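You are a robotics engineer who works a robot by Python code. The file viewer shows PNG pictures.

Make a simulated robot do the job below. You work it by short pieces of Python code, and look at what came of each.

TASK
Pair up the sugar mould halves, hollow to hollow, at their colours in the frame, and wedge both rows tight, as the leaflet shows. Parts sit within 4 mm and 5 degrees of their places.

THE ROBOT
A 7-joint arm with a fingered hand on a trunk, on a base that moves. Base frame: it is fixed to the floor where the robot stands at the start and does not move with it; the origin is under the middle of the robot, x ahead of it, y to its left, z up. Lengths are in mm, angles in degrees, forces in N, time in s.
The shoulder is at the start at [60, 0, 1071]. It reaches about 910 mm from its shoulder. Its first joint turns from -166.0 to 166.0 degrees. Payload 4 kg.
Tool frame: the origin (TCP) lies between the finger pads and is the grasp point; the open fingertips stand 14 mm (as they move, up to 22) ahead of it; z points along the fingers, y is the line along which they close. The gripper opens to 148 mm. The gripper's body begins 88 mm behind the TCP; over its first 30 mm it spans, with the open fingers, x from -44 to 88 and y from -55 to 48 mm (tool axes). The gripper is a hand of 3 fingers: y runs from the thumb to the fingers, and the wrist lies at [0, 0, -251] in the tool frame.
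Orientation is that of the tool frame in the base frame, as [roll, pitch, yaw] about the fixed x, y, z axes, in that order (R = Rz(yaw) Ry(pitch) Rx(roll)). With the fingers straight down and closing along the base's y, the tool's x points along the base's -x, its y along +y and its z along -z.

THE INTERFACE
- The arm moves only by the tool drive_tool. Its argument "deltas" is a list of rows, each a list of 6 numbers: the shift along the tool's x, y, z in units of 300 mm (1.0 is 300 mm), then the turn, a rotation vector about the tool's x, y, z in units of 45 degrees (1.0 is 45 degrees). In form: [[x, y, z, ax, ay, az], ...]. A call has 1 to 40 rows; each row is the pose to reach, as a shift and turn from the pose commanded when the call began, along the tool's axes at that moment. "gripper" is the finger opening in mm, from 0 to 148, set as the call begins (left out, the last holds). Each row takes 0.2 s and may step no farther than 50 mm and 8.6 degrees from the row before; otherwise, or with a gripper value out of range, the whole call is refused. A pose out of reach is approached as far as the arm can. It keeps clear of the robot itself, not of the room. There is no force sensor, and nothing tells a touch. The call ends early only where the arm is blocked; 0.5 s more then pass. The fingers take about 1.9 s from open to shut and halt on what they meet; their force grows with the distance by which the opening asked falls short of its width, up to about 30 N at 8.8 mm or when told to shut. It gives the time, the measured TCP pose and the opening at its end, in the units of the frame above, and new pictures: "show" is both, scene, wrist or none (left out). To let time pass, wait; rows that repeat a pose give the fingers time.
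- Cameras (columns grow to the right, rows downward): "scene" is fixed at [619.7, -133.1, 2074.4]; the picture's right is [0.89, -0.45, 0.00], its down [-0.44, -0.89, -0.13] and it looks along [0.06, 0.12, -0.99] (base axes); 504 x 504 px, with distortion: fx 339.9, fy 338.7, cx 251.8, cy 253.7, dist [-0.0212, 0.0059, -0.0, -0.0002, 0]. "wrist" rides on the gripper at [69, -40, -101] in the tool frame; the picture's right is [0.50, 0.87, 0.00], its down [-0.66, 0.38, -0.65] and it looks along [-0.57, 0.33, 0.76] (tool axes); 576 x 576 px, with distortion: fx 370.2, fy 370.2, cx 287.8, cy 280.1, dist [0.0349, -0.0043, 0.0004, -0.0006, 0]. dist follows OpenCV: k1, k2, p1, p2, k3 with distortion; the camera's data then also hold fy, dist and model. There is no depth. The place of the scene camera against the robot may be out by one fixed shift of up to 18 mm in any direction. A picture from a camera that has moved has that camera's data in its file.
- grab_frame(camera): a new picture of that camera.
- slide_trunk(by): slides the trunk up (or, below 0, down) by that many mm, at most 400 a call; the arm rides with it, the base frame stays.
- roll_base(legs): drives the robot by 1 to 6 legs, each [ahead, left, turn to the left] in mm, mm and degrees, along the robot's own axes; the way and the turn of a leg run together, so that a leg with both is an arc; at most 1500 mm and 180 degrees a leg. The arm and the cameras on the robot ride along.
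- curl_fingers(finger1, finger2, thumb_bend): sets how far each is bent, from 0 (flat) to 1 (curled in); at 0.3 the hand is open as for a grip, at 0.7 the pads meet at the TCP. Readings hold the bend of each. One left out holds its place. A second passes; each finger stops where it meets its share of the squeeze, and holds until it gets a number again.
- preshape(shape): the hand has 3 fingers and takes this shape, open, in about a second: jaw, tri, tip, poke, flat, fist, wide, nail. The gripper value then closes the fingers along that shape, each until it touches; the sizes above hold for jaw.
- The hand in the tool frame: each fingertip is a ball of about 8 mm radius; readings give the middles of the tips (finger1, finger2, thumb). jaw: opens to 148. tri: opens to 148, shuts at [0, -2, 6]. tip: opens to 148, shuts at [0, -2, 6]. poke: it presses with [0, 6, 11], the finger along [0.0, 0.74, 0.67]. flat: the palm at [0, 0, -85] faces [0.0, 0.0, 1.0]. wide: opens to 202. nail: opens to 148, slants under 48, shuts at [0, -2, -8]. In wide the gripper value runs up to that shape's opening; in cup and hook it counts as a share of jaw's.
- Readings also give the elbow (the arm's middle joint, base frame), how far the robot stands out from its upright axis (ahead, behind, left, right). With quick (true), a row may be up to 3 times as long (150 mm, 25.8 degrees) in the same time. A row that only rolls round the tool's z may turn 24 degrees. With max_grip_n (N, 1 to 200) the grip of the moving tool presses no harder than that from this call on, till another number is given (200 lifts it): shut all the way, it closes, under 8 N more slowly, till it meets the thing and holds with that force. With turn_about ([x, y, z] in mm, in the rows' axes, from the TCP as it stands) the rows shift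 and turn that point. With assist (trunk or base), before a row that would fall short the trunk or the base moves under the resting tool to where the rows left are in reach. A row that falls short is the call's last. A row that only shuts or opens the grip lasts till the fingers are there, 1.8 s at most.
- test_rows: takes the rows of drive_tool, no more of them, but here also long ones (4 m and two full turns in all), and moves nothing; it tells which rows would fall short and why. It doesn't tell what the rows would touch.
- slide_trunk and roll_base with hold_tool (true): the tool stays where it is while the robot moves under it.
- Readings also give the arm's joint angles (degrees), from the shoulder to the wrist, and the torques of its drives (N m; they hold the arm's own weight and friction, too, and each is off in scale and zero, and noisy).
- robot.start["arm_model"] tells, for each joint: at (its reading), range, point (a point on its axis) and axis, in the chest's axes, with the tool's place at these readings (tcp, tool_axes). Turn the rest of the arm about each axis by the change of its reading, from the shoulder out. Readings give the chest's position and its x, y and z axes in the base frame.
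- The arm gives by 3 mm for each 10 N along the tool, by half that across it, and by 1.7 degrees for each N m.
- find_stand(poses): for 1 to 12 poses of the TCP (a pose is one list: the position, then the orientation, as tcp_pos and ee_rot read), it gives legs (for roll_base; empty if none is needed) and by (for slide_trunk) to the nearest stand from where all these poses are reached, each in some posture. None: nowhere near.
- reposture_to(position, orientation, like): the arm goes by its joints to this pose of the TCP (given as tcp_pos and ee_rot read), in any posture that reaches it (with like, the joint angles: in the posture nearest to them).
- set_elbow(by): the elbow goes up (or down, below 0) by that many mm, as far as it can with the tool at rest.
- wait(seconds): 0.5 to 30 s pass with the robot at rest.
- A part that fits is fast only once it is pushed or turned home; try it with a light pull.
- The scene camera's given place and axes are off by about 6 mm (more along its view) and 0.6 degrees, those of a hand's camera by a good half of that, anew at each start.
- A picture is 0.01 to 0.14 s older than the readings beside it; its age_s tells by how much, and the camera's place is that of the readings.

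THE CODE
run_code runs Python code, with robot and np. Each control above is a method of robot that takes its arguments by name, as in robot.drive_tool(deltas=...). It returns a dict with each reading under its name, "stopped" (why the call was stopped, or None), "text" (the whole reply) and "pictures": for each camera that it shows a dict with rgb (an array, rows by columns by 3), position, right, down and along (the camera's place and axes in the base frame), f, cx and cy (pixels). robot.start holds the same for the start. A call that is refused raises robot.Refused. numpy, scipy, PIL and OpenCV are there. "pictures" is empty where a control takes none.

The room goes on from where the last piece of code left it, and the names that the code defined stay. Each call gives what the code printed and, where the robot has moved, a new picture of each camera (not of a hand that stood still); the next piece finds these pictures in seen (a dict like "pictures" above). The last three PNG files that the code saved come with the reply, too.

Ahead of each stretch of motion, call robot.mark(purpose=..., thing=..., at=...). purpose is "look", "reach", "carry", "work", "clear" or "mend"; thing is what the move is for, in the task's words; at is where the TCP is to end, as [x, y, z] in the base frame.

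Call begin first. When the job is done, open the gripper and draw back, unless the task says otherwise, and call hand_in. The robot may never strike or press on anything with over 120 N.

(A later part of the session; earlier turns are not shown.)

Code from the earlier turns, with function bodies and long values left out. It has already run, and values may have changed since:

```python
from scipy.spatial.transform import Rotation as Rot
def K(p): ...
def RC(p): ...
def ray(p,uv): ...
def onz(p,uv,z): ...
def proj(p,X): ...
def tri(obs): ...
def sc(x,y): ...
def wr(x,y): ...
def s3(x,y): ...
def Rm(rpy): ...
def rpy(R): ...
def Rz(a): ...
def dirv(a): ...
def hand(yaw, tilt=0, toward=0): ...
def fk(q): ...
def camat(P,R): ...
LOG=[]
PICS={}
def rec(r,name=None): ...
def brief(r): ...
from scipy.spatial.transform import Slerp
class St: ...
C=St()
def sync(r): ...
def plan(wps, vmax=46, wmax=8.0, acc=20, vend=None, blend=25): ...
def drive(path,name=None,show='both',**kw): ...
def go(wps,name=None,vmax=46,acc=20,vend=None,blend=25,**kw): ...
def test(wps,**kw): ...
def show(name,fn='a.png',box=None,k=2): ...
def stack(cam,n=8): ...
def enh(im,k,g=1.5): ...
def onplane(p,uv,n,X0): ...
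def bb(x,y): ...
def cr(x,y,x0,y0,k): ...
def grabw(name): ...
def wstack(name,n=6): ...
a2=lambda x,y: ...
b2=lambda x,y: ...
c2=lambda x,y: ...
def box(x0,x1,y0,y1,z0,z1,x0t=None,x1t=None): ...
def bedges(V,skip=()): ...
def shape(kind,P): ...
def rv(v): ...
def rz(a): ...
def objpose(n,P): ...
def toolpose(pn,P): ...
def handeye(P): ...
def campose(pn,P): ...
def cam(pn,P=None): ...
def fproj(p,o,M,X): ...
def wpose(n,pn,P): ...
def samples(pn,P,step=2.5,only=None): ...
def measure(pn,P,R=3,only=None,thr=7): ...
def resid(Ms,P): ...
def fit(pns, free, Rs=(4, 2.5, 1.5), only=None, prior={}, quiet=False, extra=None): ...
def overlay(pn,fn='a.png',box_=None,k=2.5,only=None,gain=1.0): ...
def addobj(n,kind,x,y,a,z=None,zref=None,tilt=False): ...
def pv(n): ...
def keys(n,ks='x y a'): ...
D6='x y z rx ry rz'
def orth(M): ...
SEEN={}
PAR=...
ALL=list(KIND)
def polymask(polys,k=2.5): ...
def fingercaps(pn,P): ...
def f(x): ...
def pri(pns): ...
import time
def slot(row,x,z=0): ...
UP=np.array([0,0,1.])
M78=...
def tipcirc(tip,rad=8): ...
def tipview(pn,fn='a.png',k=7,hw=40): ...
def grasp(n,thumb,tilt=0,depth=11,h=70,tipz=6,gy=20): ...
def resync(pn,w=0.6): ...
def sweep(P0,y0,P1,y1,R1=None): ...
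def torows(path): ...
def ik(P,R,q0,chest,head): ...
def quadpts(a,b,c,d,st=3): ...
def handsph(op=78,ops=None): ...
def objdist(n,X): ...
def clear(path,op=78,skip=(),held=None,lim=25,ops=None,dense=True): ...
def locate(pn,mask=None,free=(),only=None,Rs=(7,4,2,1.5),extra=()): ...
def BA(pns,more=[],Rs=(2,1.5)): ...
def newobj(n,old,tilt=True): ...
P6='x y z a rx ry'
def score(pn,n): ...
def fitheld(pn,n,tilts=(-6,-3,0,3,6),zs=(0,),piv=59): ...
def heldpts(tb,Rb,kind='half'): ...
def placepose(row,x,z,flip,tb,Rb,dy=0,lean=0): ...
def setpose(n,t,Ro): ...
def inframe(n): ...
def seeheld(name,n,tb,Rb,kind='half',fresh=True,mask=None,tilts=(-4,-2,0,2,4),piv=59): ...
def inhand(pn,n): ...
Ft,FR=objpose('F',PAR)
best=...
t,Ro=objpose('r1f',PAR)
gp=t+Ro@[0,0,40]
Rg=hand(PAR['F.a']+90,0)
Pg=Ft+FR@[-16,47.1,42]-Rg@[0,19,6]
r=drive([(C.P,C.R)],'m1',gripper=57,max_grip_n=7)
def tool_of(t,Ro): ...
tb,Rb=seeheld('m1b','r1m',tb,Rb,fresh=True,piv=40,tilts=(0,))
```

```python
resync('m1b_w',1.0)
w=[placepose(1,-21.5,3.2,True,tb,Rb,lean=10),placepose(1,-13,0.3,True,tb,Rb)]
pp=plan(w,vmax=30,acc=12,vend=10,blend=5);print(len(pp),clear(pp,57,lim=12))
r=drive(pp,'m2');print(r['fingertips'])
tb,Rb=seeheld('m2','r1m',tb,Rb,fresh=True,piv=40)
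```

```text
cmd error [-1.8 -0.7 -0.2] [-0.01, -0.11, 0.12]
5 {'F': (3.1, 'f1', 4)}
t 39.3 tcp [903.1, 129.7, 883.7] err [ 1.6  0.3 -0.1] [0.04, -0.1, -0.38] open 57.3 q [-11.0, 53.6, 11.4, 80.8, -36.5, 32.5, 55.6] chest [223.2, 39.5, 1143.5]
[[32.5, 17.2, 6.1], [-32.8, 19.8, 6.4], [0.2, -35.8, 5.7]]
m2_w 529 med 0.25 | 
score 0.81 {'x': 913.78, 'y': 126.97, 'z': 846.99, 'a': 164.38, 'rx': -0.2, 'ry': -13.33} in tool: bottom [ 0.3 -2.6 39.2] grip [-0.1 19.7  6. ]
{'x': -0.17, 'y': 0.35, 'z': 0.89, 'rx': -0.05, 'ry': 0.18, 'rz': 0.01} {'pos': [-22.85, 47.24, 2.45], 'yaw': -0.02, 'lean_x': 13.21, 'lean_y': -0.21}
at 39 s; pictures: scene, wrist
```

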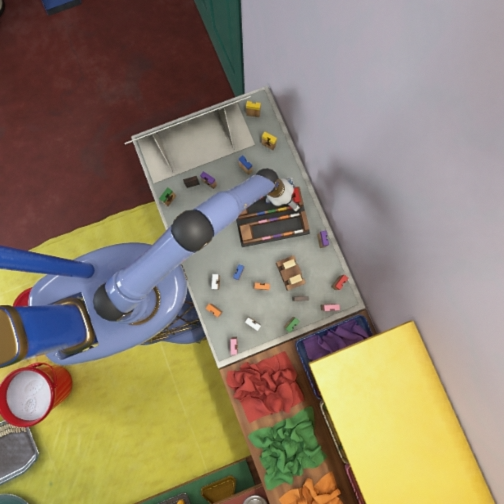

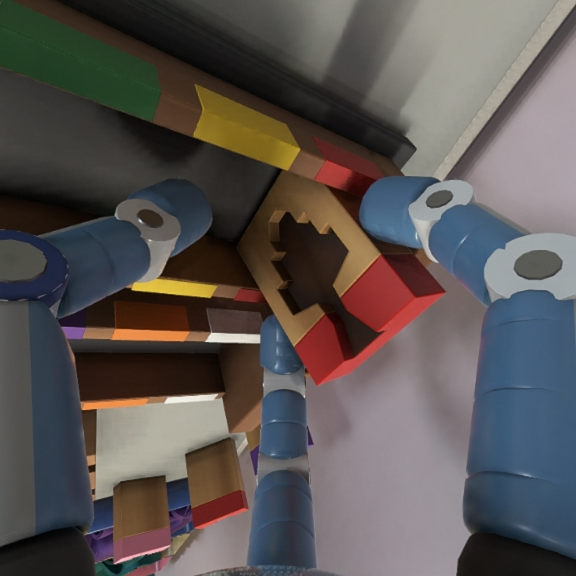

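```python
resync('m2_w',1.0)
EX=dirv(PAR['F.a']);EY=dirv(PAR['F.a']+90)
P0_=C.P.copy()
pp=[(P0_+1.8*UP,C.R),(P0_+1.8*UP+2*EX,C.R),(P0_+1.2*UP+4*EX,C.R),(P0_+0.6*UP+5*EX,C.R)]
r=drive(pp,'m3');print(r['fingertips'])
Ro=FR@rv([0,4,0])@rz(180);tb,Rb=tool_of(slot(1,-13,1.5),Ro)
tb,Rb=seeheld('m3','r1m',tb,Rb,fresh=True,piv=42,tilts=(-8,-4,0,4))
```

```text
cmd error [1.5 0.7 0.8] [-0.0, 0.08, -0.36]
t 40.6 tcp [907.2, 129.3, 884.9] err [-0.5  0.6 -0.3] [0.07, -0.09, -0.01] open 57.9 q [-10.7, 54.3, 11.7, 79.4, -36.2, 33.3, 54.7] chest [223.0, 39.7, 1143.5]
[[32.2, 17.3, 5.8], [-32.7, 16.3, 5.7], [0.2, -35.8, 5.7]]
m3_w 532 med 0.26 | 
score 0.75 {'x': 923.88, 'y': 124.0, 'z': 846.08, 'a': 164.32, 'rx': 0.87, 'ry': -1.8} in tool: bottom [-0.   2.8 42.2] grip [ 0.3 18.7  3.3]
{'x': 0.04, 'y': -0.21, 'z': -0.3, 'rx': -0.1, 'ry': 0.19, 'rz': 0.02} {'pos': [-12.33, 47.08, 1.53], 'yaw': -0.11, 'lean_x': 1.8, 'lean_y': 0.87}
at 41 s; pictures: scene, wrist
```

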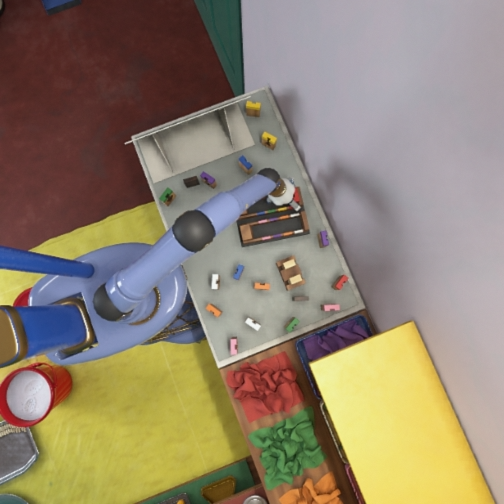

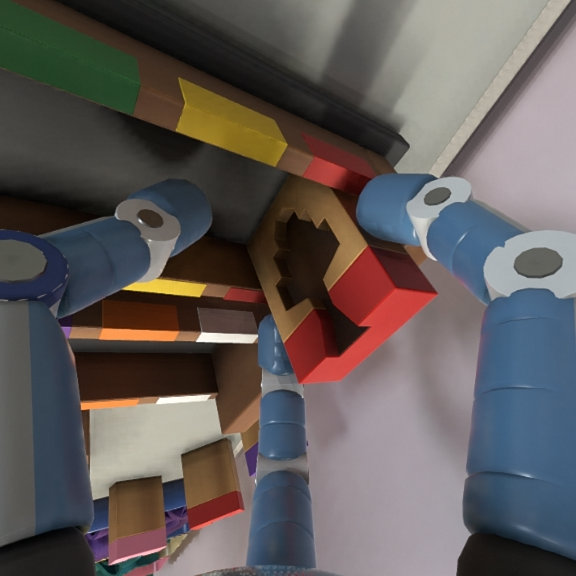

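```python
r=drive([(C.P-1.6*UP,C.R)])
P0_=C.P.copy()
robot.mark(purpose='clear',thing='red mould half',at=(P0_+60*UP-14*EX).round().tolist())
pp=[(P0_-1.5*EX,C.R),(P0_-4*EX+1*UP,C.R),(P0_-6*EX+10*UP,C.R),(P0_-9*EX+30*UP,C.R),(P0_-14*EX+60*UP,C.R)]
r=drive(pp,'m4',gripper=76);print(r['fingertips'])
def placed(n,row,x,flip,kind='half'):
    p=slot(row,x);addobj(n,kind,p[0],p[1],PAR['F.a']+(180 if flip else 0),zref='F.z');PAR[n+'.rx']=0.;PAR[n+'.ry']=0.;ALL.append(n)
placed('A0',1,-11,True)
def check(pn,free,mask=M78,Rs=(7,4,2,1.5),ks='x y a ry'):
    p=PICS[pn];SEEN[pn]=list(ALL);p['mask']=mask
    pr={k:(0,v[1]*1.5) for k,v in pri([pn]).items()}
    fit([pn],keys(pn,D6),Rs=Rs[:-1],prior=pr,only=[n for n in ALL if n not in free],quiet=True)
    fit([pn],sum([keys(n,ks) for n in free],[]),Rs=Rs,only=free)
    for n in free:
        try: print(n,round(score(pn,n),2),inframe(n))
        except Exception as e: print(n,'not seen')
check('m4_w',['A0']);overlay('m4_w',k=2)
```

```text
t 41.3 tcp [906.1, 129.1, 883.0] err [-1.6  0.4 -0.6] [-0.05, -0.15, -0.01] open 57.5 q [-10.8, 54.4, 11.6, 79.3, -36.2, 33.2, 54.8] chest [222.8, 39.7, 1143.5]
t 42.8 tcp [892.8, 133.2, 944.1] err [-1.5  0.7  0.5] [0.05, -0.18, -0.01] open 76.8 q [-8.9, 46.8, 15.1, 83.2, -35.6, 37.6, 54.0] chest [221.7, 41.8, 1145.8]
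[[40.8, 23.7, 5.6], [-40.3, 21.7, 6.5], [-0.2, -45.8, 6.3]]
m4_w 236 med 0.20 | 
A0 0.7 {'pos': [-10.08, 46.2, 0.0], 'yaw': -0.41, 'lean_x': 0.11, 'lean_y': -0.0}
at 43 s; pictures: scene, wrist, a.png
```

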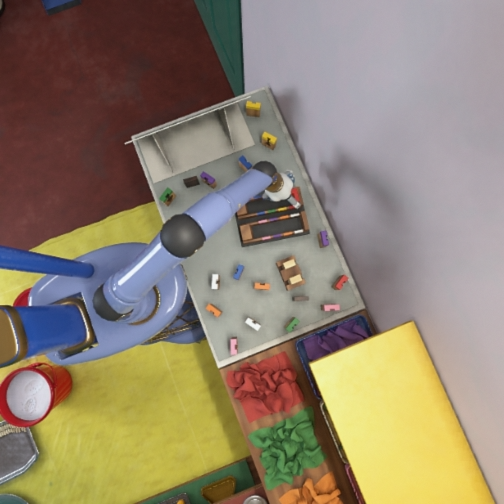

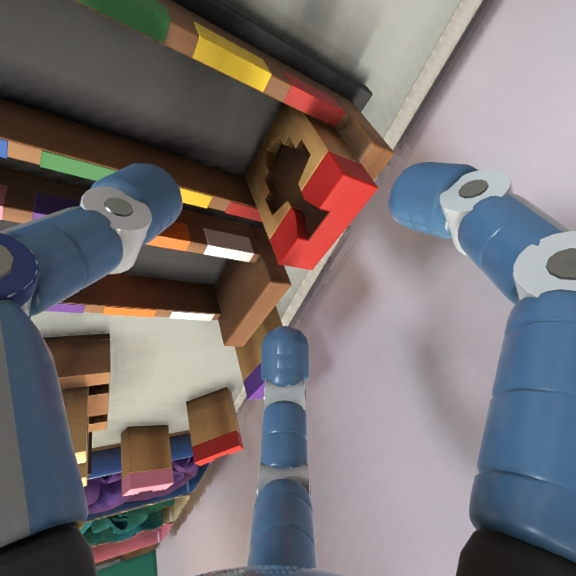

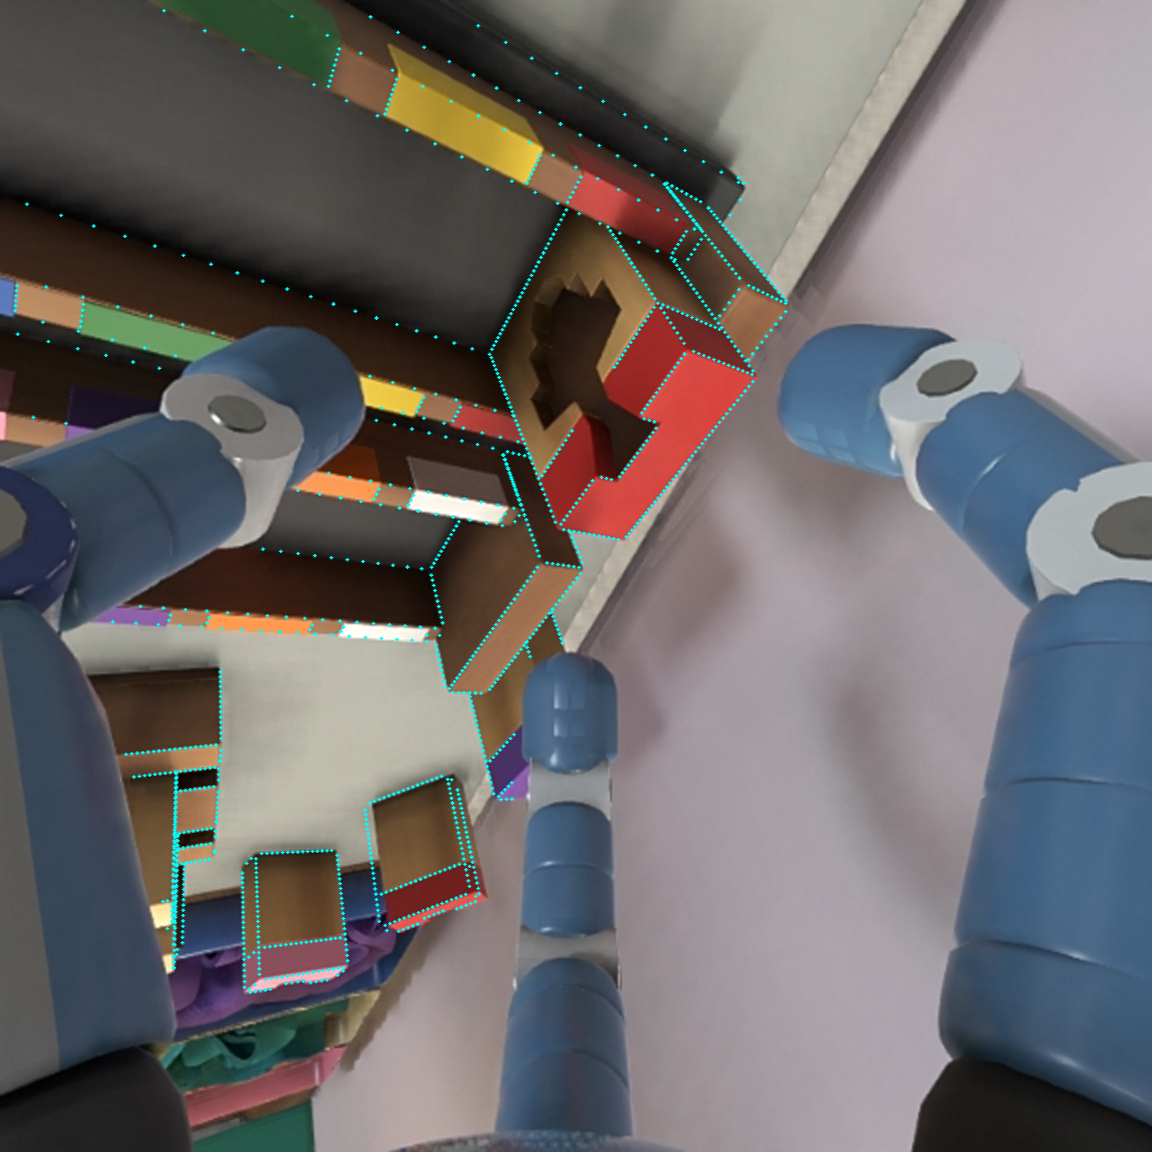

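```python
def grasp(n,thumb,tilt=0,gz=45,gy=19,side=0):
    R=hand(thumb-90,tilt,thumb+180)
    if side: R=Rot.from_rotvec(np.radians(side)*dirv(thumb)).as_matrix()@R
    c=np.array([PAR[n+'.x'],PAR[n+'.y'],PAR['zt']+gz])
    return c-R@np.array([0,gy,6]),R
def reach(P,R):
    ch=np.array(LOG[-1]['chest position']);h=LOG[-1]['robot x, y, heading'][2]
    return round(float(np.linalg.norm(P-251*R[:,2]-(ch+60*dirv(h)-[0,0,2]))))
def tst(pp):
    t=robot.test_rows(deltas=torows(pp))['text'];return t.split('\n')[0]
resync('m4_w',0.7)
Pg,Rg=grasp('r2n',PAR['r2n.a']+180,16)
Pa=Pg+48*UP+8*dirv(116)
w=[(np.array([885,40,975.]),hand(60,18,-30)),(np.array([893,-140,972.]),Rg),(Pa,Rg)]
pp=plan(w,vend=16);print(Pg,reach(Pg,Rg),reach(Pa,Rg),len(pp),clear(pp+[(Pg,Rg)],76),tst(pp+[(Pg,Rg)]))
```

```text
cmd error [-0.1 -0.3  0.6] [0.04, -0.02, -0.0]
[ 913.1 -206.5  878.1] 628 623 10 {'wall': (5.5, 'f1', 10), 'table': (18.1, 'th', 10), 'r2n': (4.9, 'f1', 10), 'p1': (23.8, 'f2', 10)} every row is in reach
at 43 s; pictures: scene, wrist
```

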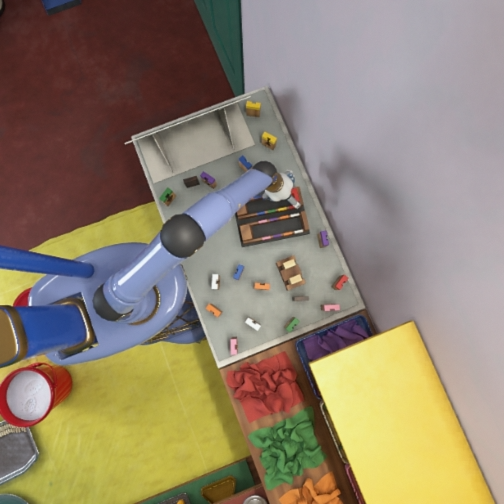

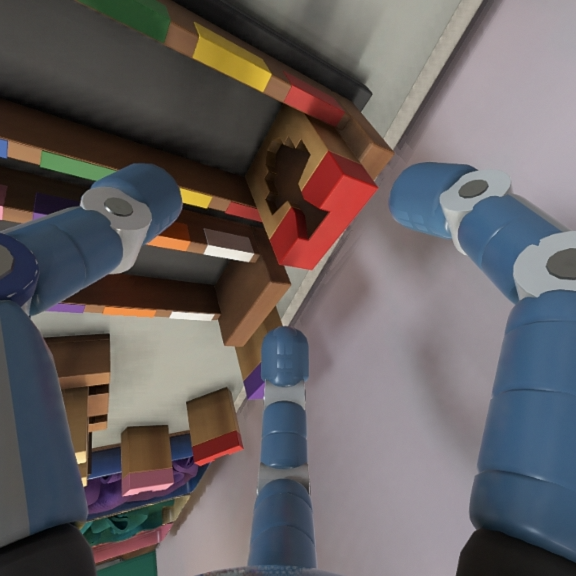

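```python
Pg,Rg=grasp('r2n',PAR['r2n.a']+180,16,side=-4)
Pa=Pg+48*UP+8*dirv(116)
w=[(np.array([885,40,975.]),hand(60,18,-30)),(np.array([893,-140,972.]),Rg),(Pa,Rg)]
pp=plan(w,vend=16);print(clear(pp+[(Pg,Rg)],76))
robot.mark(purpose='reach',thing='red mould half',at=Pg.round().tolist())
r=drive(pp,'r2b')
locate('r2b_w',M78,['r2n']);print(score('r2b_w','r2n'));resync('r2b_w',1.0);overlay('r2b_w',k=1.5)
```

```text
{'wall': (9.1, 'f1', 10), 'table': (18.1, 'th', 10), 'r2n': (4.7, 'f1', 10), 'p1': (22.4, 'f2', 10)}
t 45.2 tcp [909.0, -199.0, 926.7] err [-0.6  0.3  0.6] [0.18, -0.14, 0.3] open 76.8 q [15.3, 58.8, 7.6, 59.9, -20.2, 48.9, 58.4] chest [221.5, 41.4, 1145.5]
r2b_w 414 med 0.19 | 
r2b_w {'x': 0.3, 'y': 0.77, 'z': -0.19, 'rx': 0.01, 'ry': -0.01, 'rz': 0.16}
r2n {'x': 921.83, 'y': -224.41, 'a': -64.09} -> {'x': 921.98, 'y': -225.5, 'a': -66.63}
0.07079849086380094
cmd error [-0.3  1.1  0.4] [0.18, -0.15, 0.46]
at 45 s; pictures: scene, wrist, a.png
```

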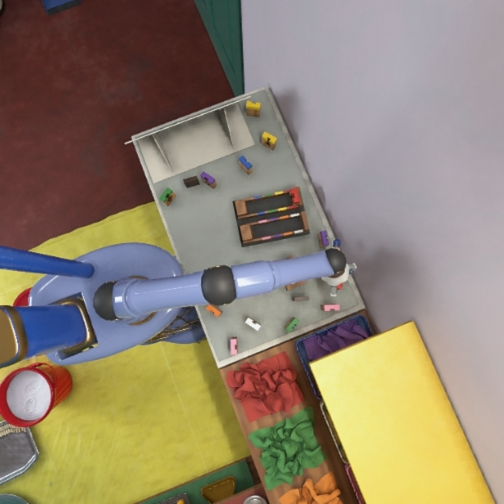

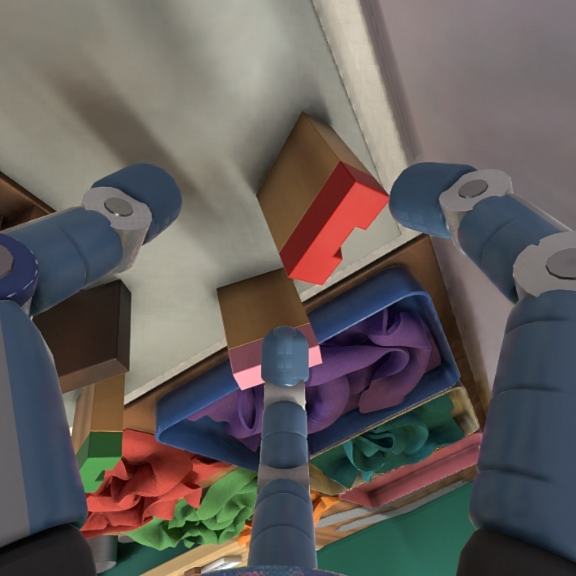

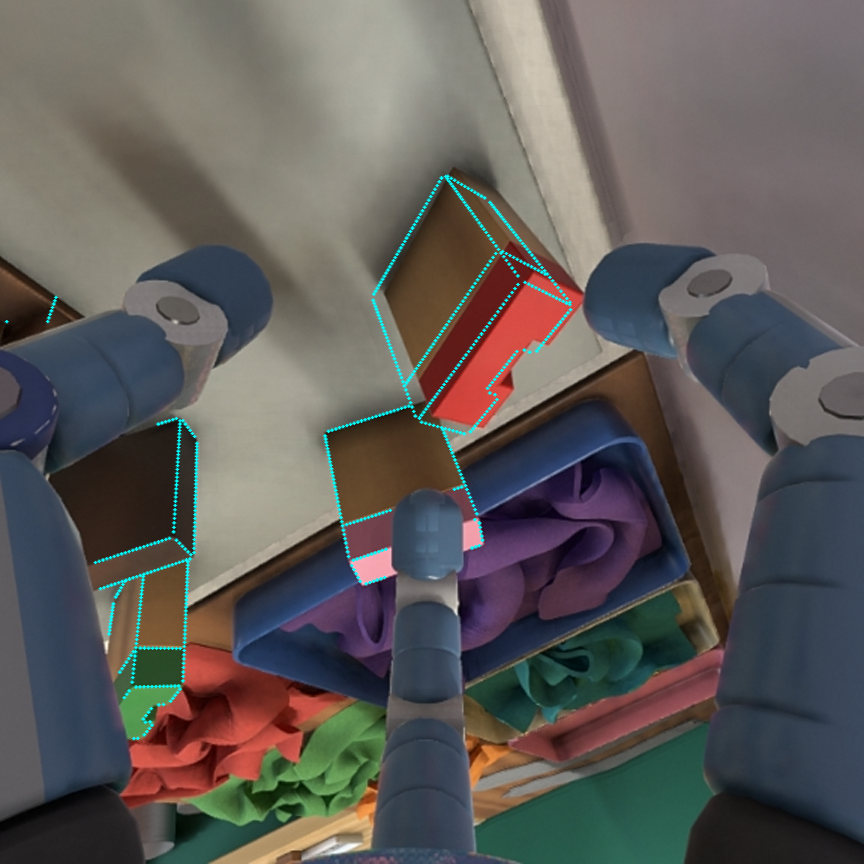

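```python
def search(pn,n,rad=6,force=False):
    b=[PAR[k] for k in keys(n)];s0=score(pn,n);best=(s0,b)
    if s0>0.55 and not force: return s0
    for dx in(-rad,0,rad):
        for dy in(-rad,0,rad):
            for k,v in zip(keys(n),np.array(b)+[dx,dy,0]): PAR[k]=v
            fit([pn],keys(n),Rs=(8,4,2,1.5),only=[n],quiet=True);sc_=score(pn,n)
            if sc_>best[0]: best=(sc_,[PAR[k] for k in keys(n)])
    for k,v in zip(keys(n),best[1]): PAR[k]=v
    return best[0]
addobj('r2m','half',PAR['r2n.x'],PAR['r2n.y'],-64.1,zref='zt');PAR['r2n.x'],PAR['r2n.y'],PAR['r2n.a']=921.83,-224.41,-64.09
ALL[ALL.index('r2n')]='r2m';SEEN['r2b_w']=list(ALL)
print(search('r2b_w','r2m'),pv('r2m'))
SEEN['r1p2_w']=[('r2m' if n=='r2n' else n) for n in SEEN['r1p2_w']];SEEN['r1a_w']=[('r2m' if n=='r2n' else n) for n in SEEN['r1a_w']]
locate('r2b_w',M78,['r2m'],Rs=(3,2,1.5));resync('r2b_w',1.0);overlay('r2b_w',k=1.5)
Pg,Rg=grasp('r2m',PAR['r2m.a']+180,16,side=-4);print(clear([(Pg,Rg)],76))
Pg,Rg=grasp('r2m',PAR['r2m.a']+180,16,side=-8);print(clear([(Pg,Rg)],76))
```

```text
0.7946972438052531 {'x': 926.47, 'y': -226.34, 'a': -64.89}
r2b_w 671 med 0.14 | 
r2b_w {'x': 0.3, 'y': 0.71, 'z': -0.42, 'rx': -0.04, 'ry': 0.04, 'rz': 0.14}
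r2m {'x': 926.47, 'y': -226.34, 'a': -64.89} -> {'x': 926.4, 'y': -226.26, 'a': -64.83}
cmd error [-0.  -0.1 -0.2] [-0.05, 0.05, -0.01]
{'wall': (4.0, 'f1', 0), 'table': (18.1, 'th', 0), 'r2m': (3.6, 'f1', 0), 'p1': (23.1, 'f2', 0)}
{'wall': (6.2, 'f1', 0), 'table': (18.3, 'th', 0), 'r2m': (3.7, 'f1', 0), 'p1': (20.9, 'f2', 0)}
at 45 s; pictures: a.png
```

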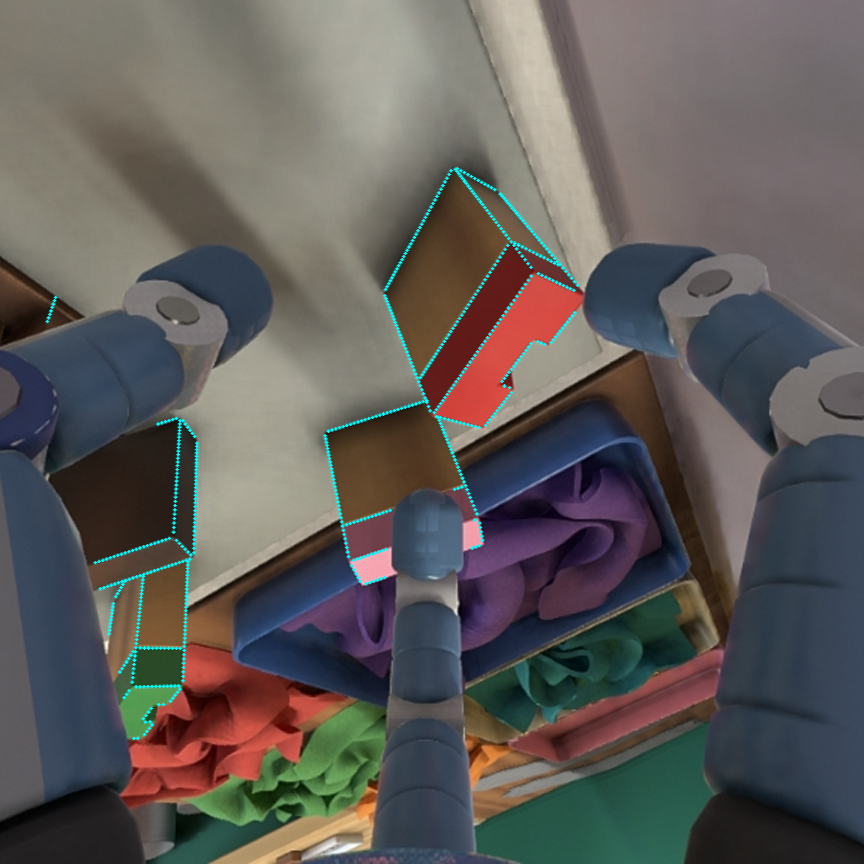

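```python
Pg,Rg=grasp('r2m',PAR['r2m.a']+180,18,side=-6)
pp=plan([(Pg,Rg)],acc=16,vend=10,vmax=22);print(clear(pp,76))
r=drive(pp)
r=drive([(C.P,C.R)],gripper=56,max_grip_n=10);print(r['fingertips'])
tb,Rb=tool_of(*objpose('r2m',PAR));ALL.remove('r2m')
time.sleep(0.6)
tb,Rb=seeheld('r2g','h',tb,Rb,piv=45,tilts=(-6,-3,0,3,6));resync('r2g_w',0.7)
```

```text
{'wall': (5.7, 'f1', 3), 'table': (16.0, 'th', 3), 'r2m': (3.3, 'f1', 1), 'p1': (22.7, 'f2', 3)}
t 46.4 tcp [918.8, -207.8, 877.5] err [0.9 0.4 0.1] [-0.17, 0.14, -0.38] open 76.8 q [14.3, 63.8, 5.1, 59.4, -20.9, 41.8, 61.6] chest [221.3, 41.5, 1145.5]
t 47.9 tcp [919.1, -207.7, 877.5] err [1.2 0.5 0.1] [-0.26, 0.1, -0.39] open 56.1 q [14.3, 63.9, 5.0, 59.4, -20.9, 41.8, 61.6] chest [221.3, 41.5, 1145.5]
[[32.9, 17.9, 6.4], [-33.2, 17.9, 6.1], [-0.6, -34.8, 5.9]]
r2g_w 187 med 0.20 | 
score 0.70 {'x': 926.88, 'y': -225.55, 'z': 833.32, 'a': -65.12, 'rx': 0.11, 'ry': -0.43} in tool: bottom [-4.8  4.8 48.7] grip [-0.3 18.4  6. ]
{'x': -0.41, 'y': 0.11, 'z': 0.82, 'rx': 0.13, 'ry': -0.11, 'rz': 0.23} {'pos': [84.42, -288.82, -11.23], 'yaw': -49.54, 'lean_x': -0.37, 'lean_y': 0.26}
cmd error [0.7 0.6 0.9] [-0.14, -0.02, -0.16]
at 48 s; pictures: scene, wrist
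```

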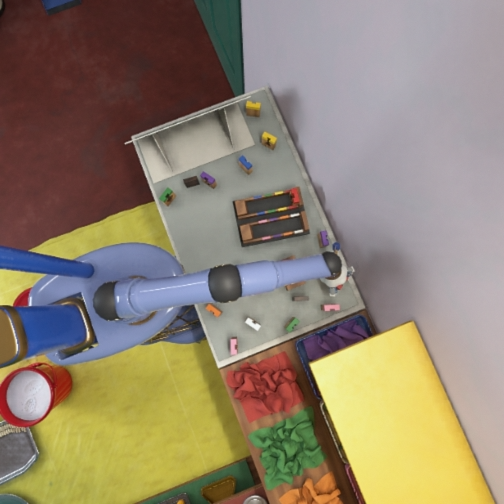

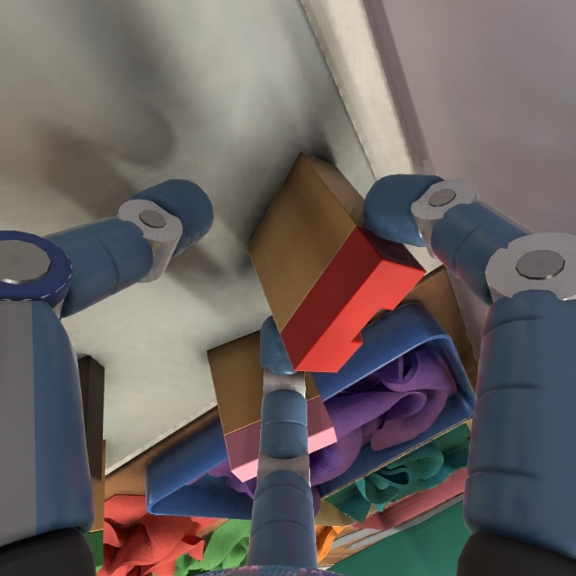

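```python
def carrypath(row,x,flip,mids,lift=40,kind='half',zpre=36,back=5,**kw):
    Pp,Rp=placepose(row,x-back,zpre,flip,tb,Rb)
    w=[(C.P+lift*UP,C.R)]+[(np.array(p,float),R) for p,R in mids]+[(Pp+38*UP-12*EX,Rp),(Pp,Rp)]
    pp=plan(w,**{**dict(vmax=44,vend=14,acc=14,blend=22),**kw})
    print(len(pp),'reach',max(reach(*x_) for x_ in pp),clear(pp,56,held=heldpts(tb,Rb,kind),lim=18));return pp
Rp=placepose(1,-30,0,False,tb,Rb)[1]
mid=lambda t,Ra,Rb_: Slerp([0,1],Rot.from_matrix([Ra,Rb_]))(t).as_matrix()
pp=carrypath(1,-30,False,[([895,-160,965],mid(.2,C.R,Rp)),([878,20,965],mid(.8,C.R,Rp))],lift=35)
```

```text
13 reach 610 {'wall': (6.4, 'f1', 0), 'table': (3.5, 'held', 0), 'F': (8.3, 'held', 12), 'A0': (4.7, 'held', 9)}
at 48 s; pictures: none, as the robot has not moved
```

```python
def carrypath(row,x,flip,mids,lift=40,kind='half',zpre=36,back=5,app=(30,22),**kw):
    Pp,Rp=placepose(row,x-back,zpre,flip,tb,Rb)
    w=[(C.P+lift*UP,C.R)]+[(np.array(p,float),R) for p,R in mids]+[(Pp+app[0]*UP-app[1]*EX,Rp),(Pp,Rp)]
    pp=plan(w,**{**dict(vmax=44,vend=14,acc=14,blend=22),**kw})
    print(len(pp),'reach',max(reach(*x_) for x_ in pp),clear(pp,56,held=heldpts(tb,Rb,kind),lim=18));return pp
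pp=carrypath(1,-30,False,[([892,-160,965],mid(.2,C.R,Rp)),([858,30,965],mid(.8,C.R,Rp))],lift=35)
robot.mark(purpose='carry',thing='red mould half',at=placepose(1,-30,0,False,tb,Rb)[0].round().tolist())
r=drive(pp);print(r['fingertips'])
tb,Rb=seeheld('r2p','h',tb,Rb,piv=45);resync('r2p_w',1.0)
```

```text
13 reach 610 {'wall': (6.4, 'f1', 0), 'table': (3.5, 'held', 0), 'F': (8.3, 'held', 12), 'A0': (4.9, 'held', 12)}
t 51.1 tcp [883.9, 135.3, 924.2] err [ 0.5 -0.1 -1.5] [-0.12, 0.13, -0.01] open 55.5 q [-4.0, 47.5, 18.4, 86.0, -30.1, 32.7, 48.7] chest [221.4, 41.5, 1145.3]
[[32.3, 18.0, 6.4], [-31.9, 18.5, 6.4], [0.3, -36.6, 5.5]]
r2p_w 588 med 0.22 | 
score 0.85 {'x': 903.62, 'y': 130.43, 'z': 879.31, 'a': -16.35, 'rx': 0.1, 'ry': -1.24} in tool: bottom [-4.5  4.9 49.5] grip [-0.1 17.6  6.5]
{'x': 0.7, 'y': 0.36, 'z': 0.96, 'rx': -0.03, 'ry': -0.06, 'rz': -0.0} {'pos': [-33.57, 47.84, 34.77], 'yaw': -0.78, 'lean_x': -1.24, 'lean_y': -0.08}
cmd error [ 1.2  0.3 -0.5] [-0.15, 0.07, -0.01]
at 51 s; pictures: scene, wrist
```

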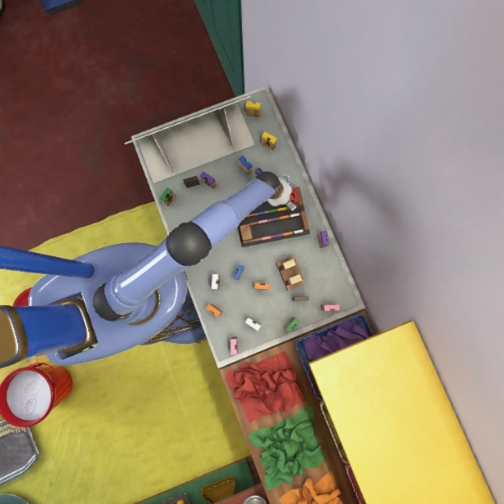

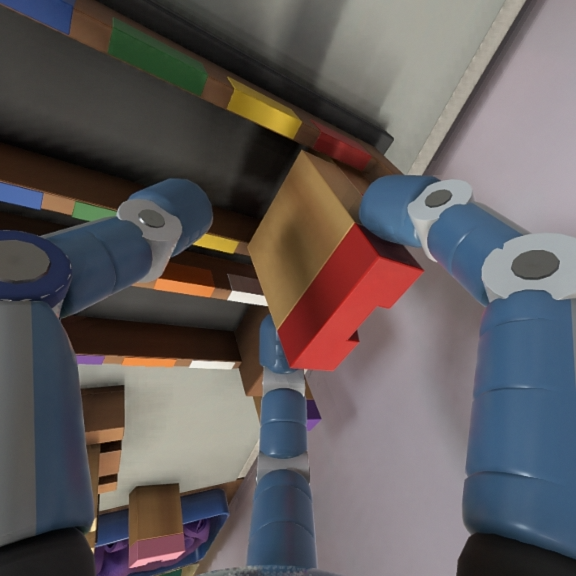

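```python
def insert(name,row,x,flip,kind='half',piv=45,press=0.2,n='h'):
    global tb,Rb
    pp=[placepose(row,x-dx,z,flip,tb,Rb) for dx,z in[(2.8,32),(2.5,25),(2.2,14),(1.6,5),(0.3,1.5),(-press,0.0)]]
    print(clear(pp,56,lim=8))
    r=drive(pp);print(r['fingertips'])
    tb,Rb=seeheld(name,n,tb,Rb,kind=kind,piv=piv,tilts=(-2,0,2));resync(name+'_w',1.0)
insert('r2d',1,-30,False)
```

```text
{'F': (5.8, 'f2', 5), 'A0': (1.0, 'f2', 5)}
t 52.5 tcp [888.5, 132.3, 890.5] err [-0.4 -1.1 -0.3] [0.12, -0.32, -0.29] open 56.4 q [-3.9, 52.0, 17.6, 84.1, -30.3, 30.6, 47.6] chest [221.2, 41.1, 1145.6]
[[32.3, 18.0, 6.4], [-31.5, 18.0, 5.4], [0.3, -36.6, 5.5]]
r2d_w 557 med 0.20 | 
score 0.69 {'x': 906.03, 'y': 129.12, 'z': 845.51, 'a': -15.46, 'rx': 0.57, 'ry': -0.0} in tool: bottom [-3.4  4.3 48. ] grip [ 0.7 17.1  5.1]
{'x': -0.03, 'y': 0.34, 'z': -0.14, 'rx': 0.07, 'ry': 0.03, 'rz': 0.04} {'pos': [-30.9, 47.23, 0.96], 'yaw': 0.12, 'lean_x': 0.0, 'lean_y': -0.57}
cmd error [-0.4 -0.7 -0.4] [0.18, -0.29, -0.25]
at 53 s; pictures: scene, wrist
```

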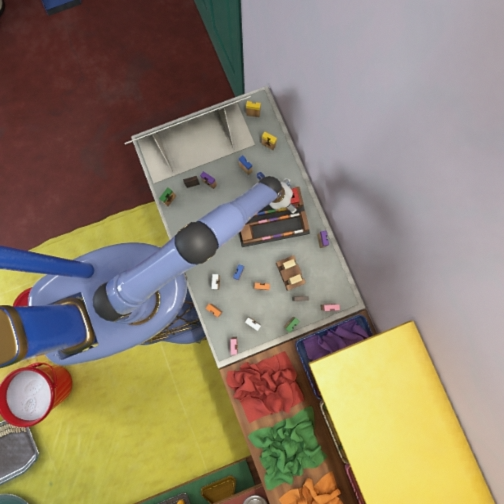

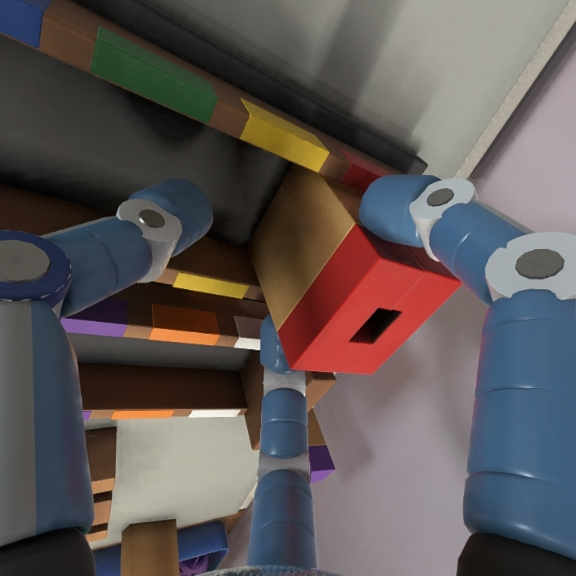

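```python
def releasepath(wps,op=76,**kw):
    # open, rise straight with a small retreat, then flow on
    P0,R0=C.P.copy(),C.R.copy()
    head=[(P0-0.5*EX,R0),(P0-2.5*EX+2*UP,R0),(P0-4*EX+14*UP,R0)]
    C.P=head[-1][0]
    try: rest=plan([(P0-8*EX+52*UP,R0)]+[(np.array(p,float),R) for p,R in wps],**{**dict(acc=22,vend=16,blend=20),**kw})
    finally: C.P=P0
    return head,rest
def leave(name,wps,thing,Pg,op=76,quick=False,dry=False,Rg=None,**kw):
    head,rest=releasepath(wps,**kw)
    print(len(rest),'reach',max(reach(*x_) for x_ in rest+([(Pg,Rg)] if Rg is not None else [])),clear(head+rest+([(Pg,Rg)] if Rg is not None else []),op,lim=18))
    if dry: return
    robot.mark(purpose='reach',thing=thing,at=np.round(Pg).tolist())
    return drive(head+rest,name,gripper=op,**({'quick':True} if quick else {}))
placed('A1',1,-30.3,False)
Pg,Rg=grasp('y2',PAR['y2.a'],22)
Pa=Pg+46*UP+10*dirv(213)
wps=[([885,230,962],mid(.5,C.R,Rg)),(Pa+[-8,-20,18],Rg),(Pa,Rg)]
leave('y2a',wps,'yellow mould half',Pg,dry=True,Rg=Rg)
```

```text
9 reach 633 {'table': (11.7, 'th', 12), 'F': (6.9, 'f2', 0), 'y2': (4.9, 'f1', 12), 'b1': (12.6, 'th', 12), 'A0': (5.6, 'f1', 0), 'A1': (3.7, 'f1', 1)}
at 53 s; pictures: none, as the robot has not moved
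```

```python
r=leave('y2a',wps,'yellow mould half',Pg,Rg=Rg)
def look(name,n,others=()):
    pn=name+'_w';p=PICS[pn];p['mask']=M78;SEEN[pn]=list(ALL);p['tips']=LOG[-1]['fingertips']
    pr={k:(0,v[1]*1.5) for k,v in pri([pn]).items()};old=pv(n)
    fit([pn],keys(pn,D6),Rs=(7,4,2),prior=pr,only=ALL,quiet=True)
    sc_=search(pn,n)
    fit([pn],keys(pn,D6)+keys(n),Rs=(2.5,1.5),prior={**pr,**{k:(PAR[k],1.5) for k in keys(n)}},only=ALL)
    print(n,'score %.2f'%score(pn,n),old,'->',pv(n),pv(pn));resync(pn,1.0)
look('y2a','y2');overlay('y2a_w',k=1.5)
```

```text
9 reach 633 {'table': (11.7, 'th', 12), 'F': (6.9, 'f2', 0), 'y2': (4.9, 'f1', 12), 'b1': (12.6, 'th', 12), 'A0': (5.6, 'f1', 0), 'A1': (3.7, 'f1', 1)}
t 56.0 tcp [923.2, 346.8, 921.1] err [-0.4 -2.  -1. ] [-0.36, 0.37, 0.32] open 75.2 q [-16.2, 66.9, 33.7, 53.7, -37.2, 46.1, 8.7] chest [221.7, 40.6, 1145.9]
y2a_w 355 med 0.15 | 
y2 score 0.74 {'x': 948.7, 'y': 364.93, 'a': 212.68} -> {'x': 948.77, 'y': 365.22, 'a': 213.07} {'x': 0.31, 'y': 0.41, 'z': -0.97, 'rx': -0.06, 'ry': 0.11, 'rz': -0.01}
cmd error [-0.1 -1.5 -1.9] [-0.41, 0.48, 0.31]
at 56 s; pictures: scene, wrist, a.png
```

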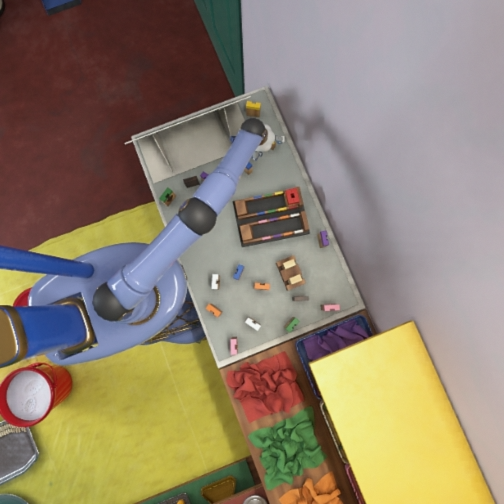

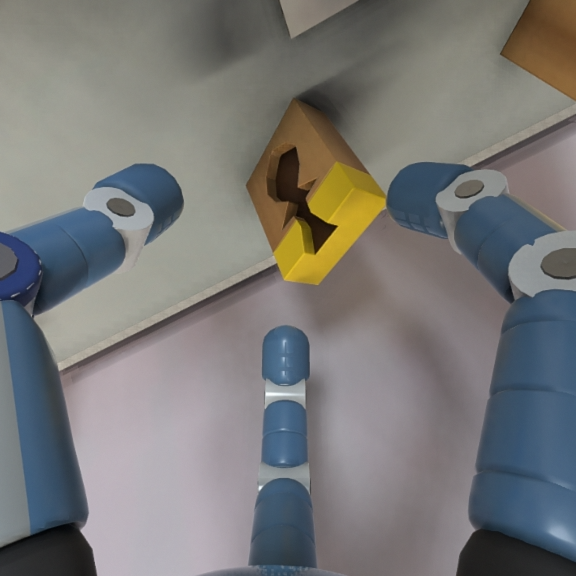

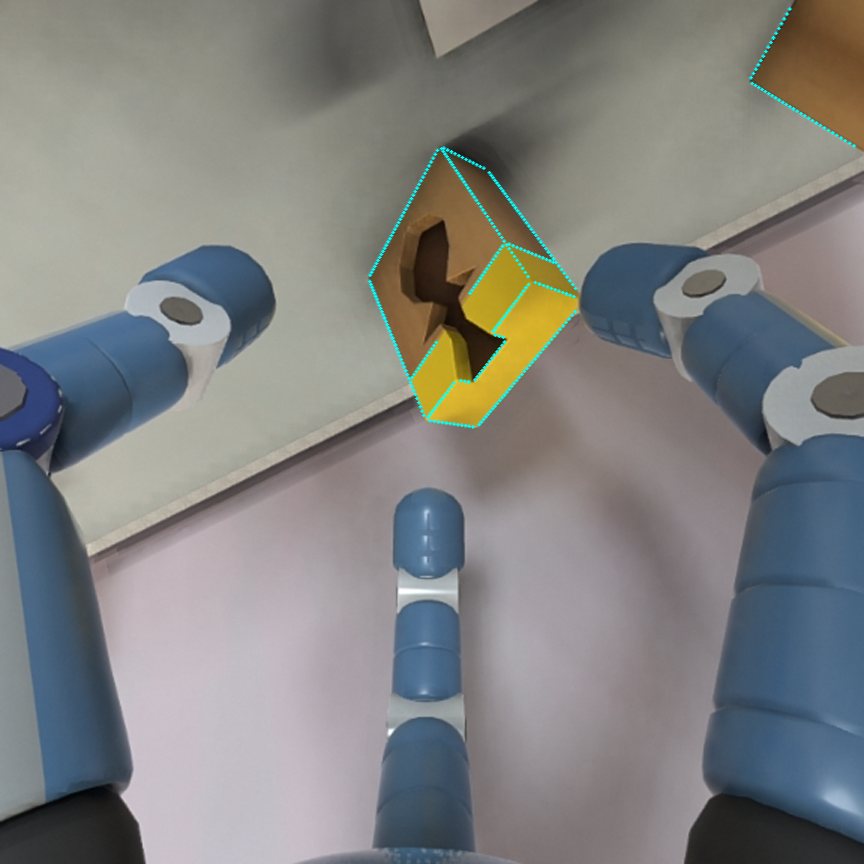

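```python
def pick(name,n,Pg,Rg,kind='half',ask=56,piv=45,op=76,N=10,wps=()):
    global tb,Rb
    pp=plan(list(wps)+[(Pg,Rg)],acc=16,vend=10,vmax=22);cl=clear(pp,op,lim=12);print(cl)
    assert min([v[0] for v in cl.values()]+[9])>1.5
    r=drive(pp);assert not r['stopped']
    r=drive([(C.P,C.R)],gripper=ask,max_grip_n=N);print(r['fingertips'])
    tb,Rb=tool_of(*objpose(n,PAR));ALL.remove(n)
    time.sleep(0.6)
    tb,Rb=seeheld(name,'h',tb,Rb,kind=kind,piv=piv,tilts=(-6,-3,0,3,6));resync(name+'_w',0.7)
Pg,Rg=grasp('y2',PAR['y2.a'],22)
pick('y2g','y2',Pg,Rg)
Rp=placepose(1,-50,0,True,tb,Rb)[1]
pp=carrypath(1,-50,True,[([895,270,960],mid(.5,C.R,Rp))],lift=45)
```

```text
{'table': (11.7, 'th', 2), 'y2': (4.2, 'f1', 1)}
t 57.2 tcp [932.9, 353.4, 877.1] err [ 0.8 -1.   1. ] [0.24, -0.56, -0.07] open 75.2 q [-18.0, 72.8, 32.4, 49.2, -37.8, 42.9, 8.1] chest [221.7, 40.6, 1145.9]
t 58.7 tcp [933.0, 353.5, 876.8] err [ 0.9 -0.9  0.7] [0.27, -0.42, -0.17] open 56.9 q [-18.0, 72.9, 32.4, 49.1, -37.8, 42.9, 8.1] chest [221.7, 40.6, 1145.9]
[[33.1, 18.7, 7.2], [-33.5, 18.9, 7.3], [0.0, -36.3, 6.2]]
y2g_w 19 med 0.04 | 
score 0.78 {'x': 948.03, 'y': 364.3, 'z': 833.07, 'a': -146.84, 'rx': -0.12, 'ry': -0.23} in tool: bottom [-0.2  0.7 47.4] grip [-0.2 18.   5.9]
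{'x': -0.78, 'y': 0.74, 'z': -0.21, 'rx': -0.0, 'ry': 0.01, 'rz': 0.03} {'pos': [-53.59, 285.05, -11.48], 'yaw': 48.74, 'lean_x': 0.24, 'lean_y': 0.09}
cmd error [ 0.1 -0.1  0.5] [0.27, -0.41, -0.14]
10 reach 631 {'table': (3.5, 'held', 0), 'F': (8.3, 'held', 9), 'b1': (13.7, 'th', 0), 'A1': (4.8, 'held', 9)}
at 59 s; pictures: scene, wrist
```

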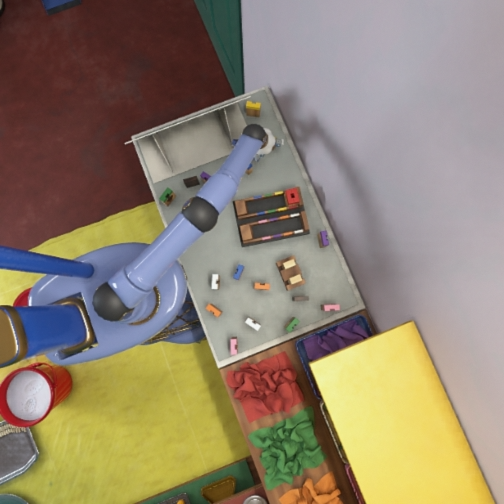

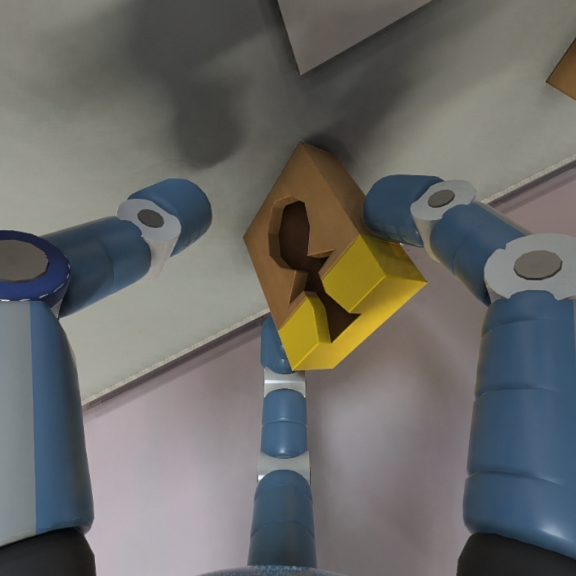

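```python
def carry(name,pp,thing,row,x,flip,kind='half',piv=45,quick=False):
    global tb,Rb
    robot.mark(purpose='carry',thing=thing,at=placepose(row,x,0,flip,tb,Rb)[0].round().tolist())
    r=drive(pp,**({'quick':True} if quick else {}));print(r['fingertips']);assert not r['stopped']
    tb,Rb=seeheld(name,'h',tb,Rb,kind=kind,piv=piv);resync(name+'_w',1.0)
carry('y2p',pp,'yellow mould half',1,-50,True)
overlay('y2p_w',k=1.5)
```

```text
t 61.2 tcp [866.0, 139.6, 921.8] err [ 1.4 -1.1 -2.2] [0.14, 0.09, 0.11] open 56.2 q [-12.8, 44.3, 10.9, 92.7, -40.5, 29.4, 62.9] chest [222.5, 41.0, 1143.7]
[[32.1, 18.2, 6.0], [-32.8, 18.2, 5.7], [0.0, -36.3, 6.2]]
y2p_w 658 med 0.20 | 
score 0.81 {'x': 884.18, 'y': 134.77, 'z': 878.93, 'a': 164.4, 'rx': 0.32, 'ry': 2.35} in tool: bottom [ 0.1  0.6 47.1] grip [ 0.3 16.2  4.9]
{'x': 0.17, 'y': 0.2, 'z': 0.32, 'rx': -0.09, 'ry': -0.05, 'rz': -0.08} {'pos': [-53.46, 46.8, 34.39], 'yaw': -0.02, 'lean_x': -2.35, 'lean_y': 0.32}
cmd error [ 1.6 -0.9 -1.9] [0.06, 0.04, 0.03]
at 61 s; pictures: scene, wrist, a.png
```

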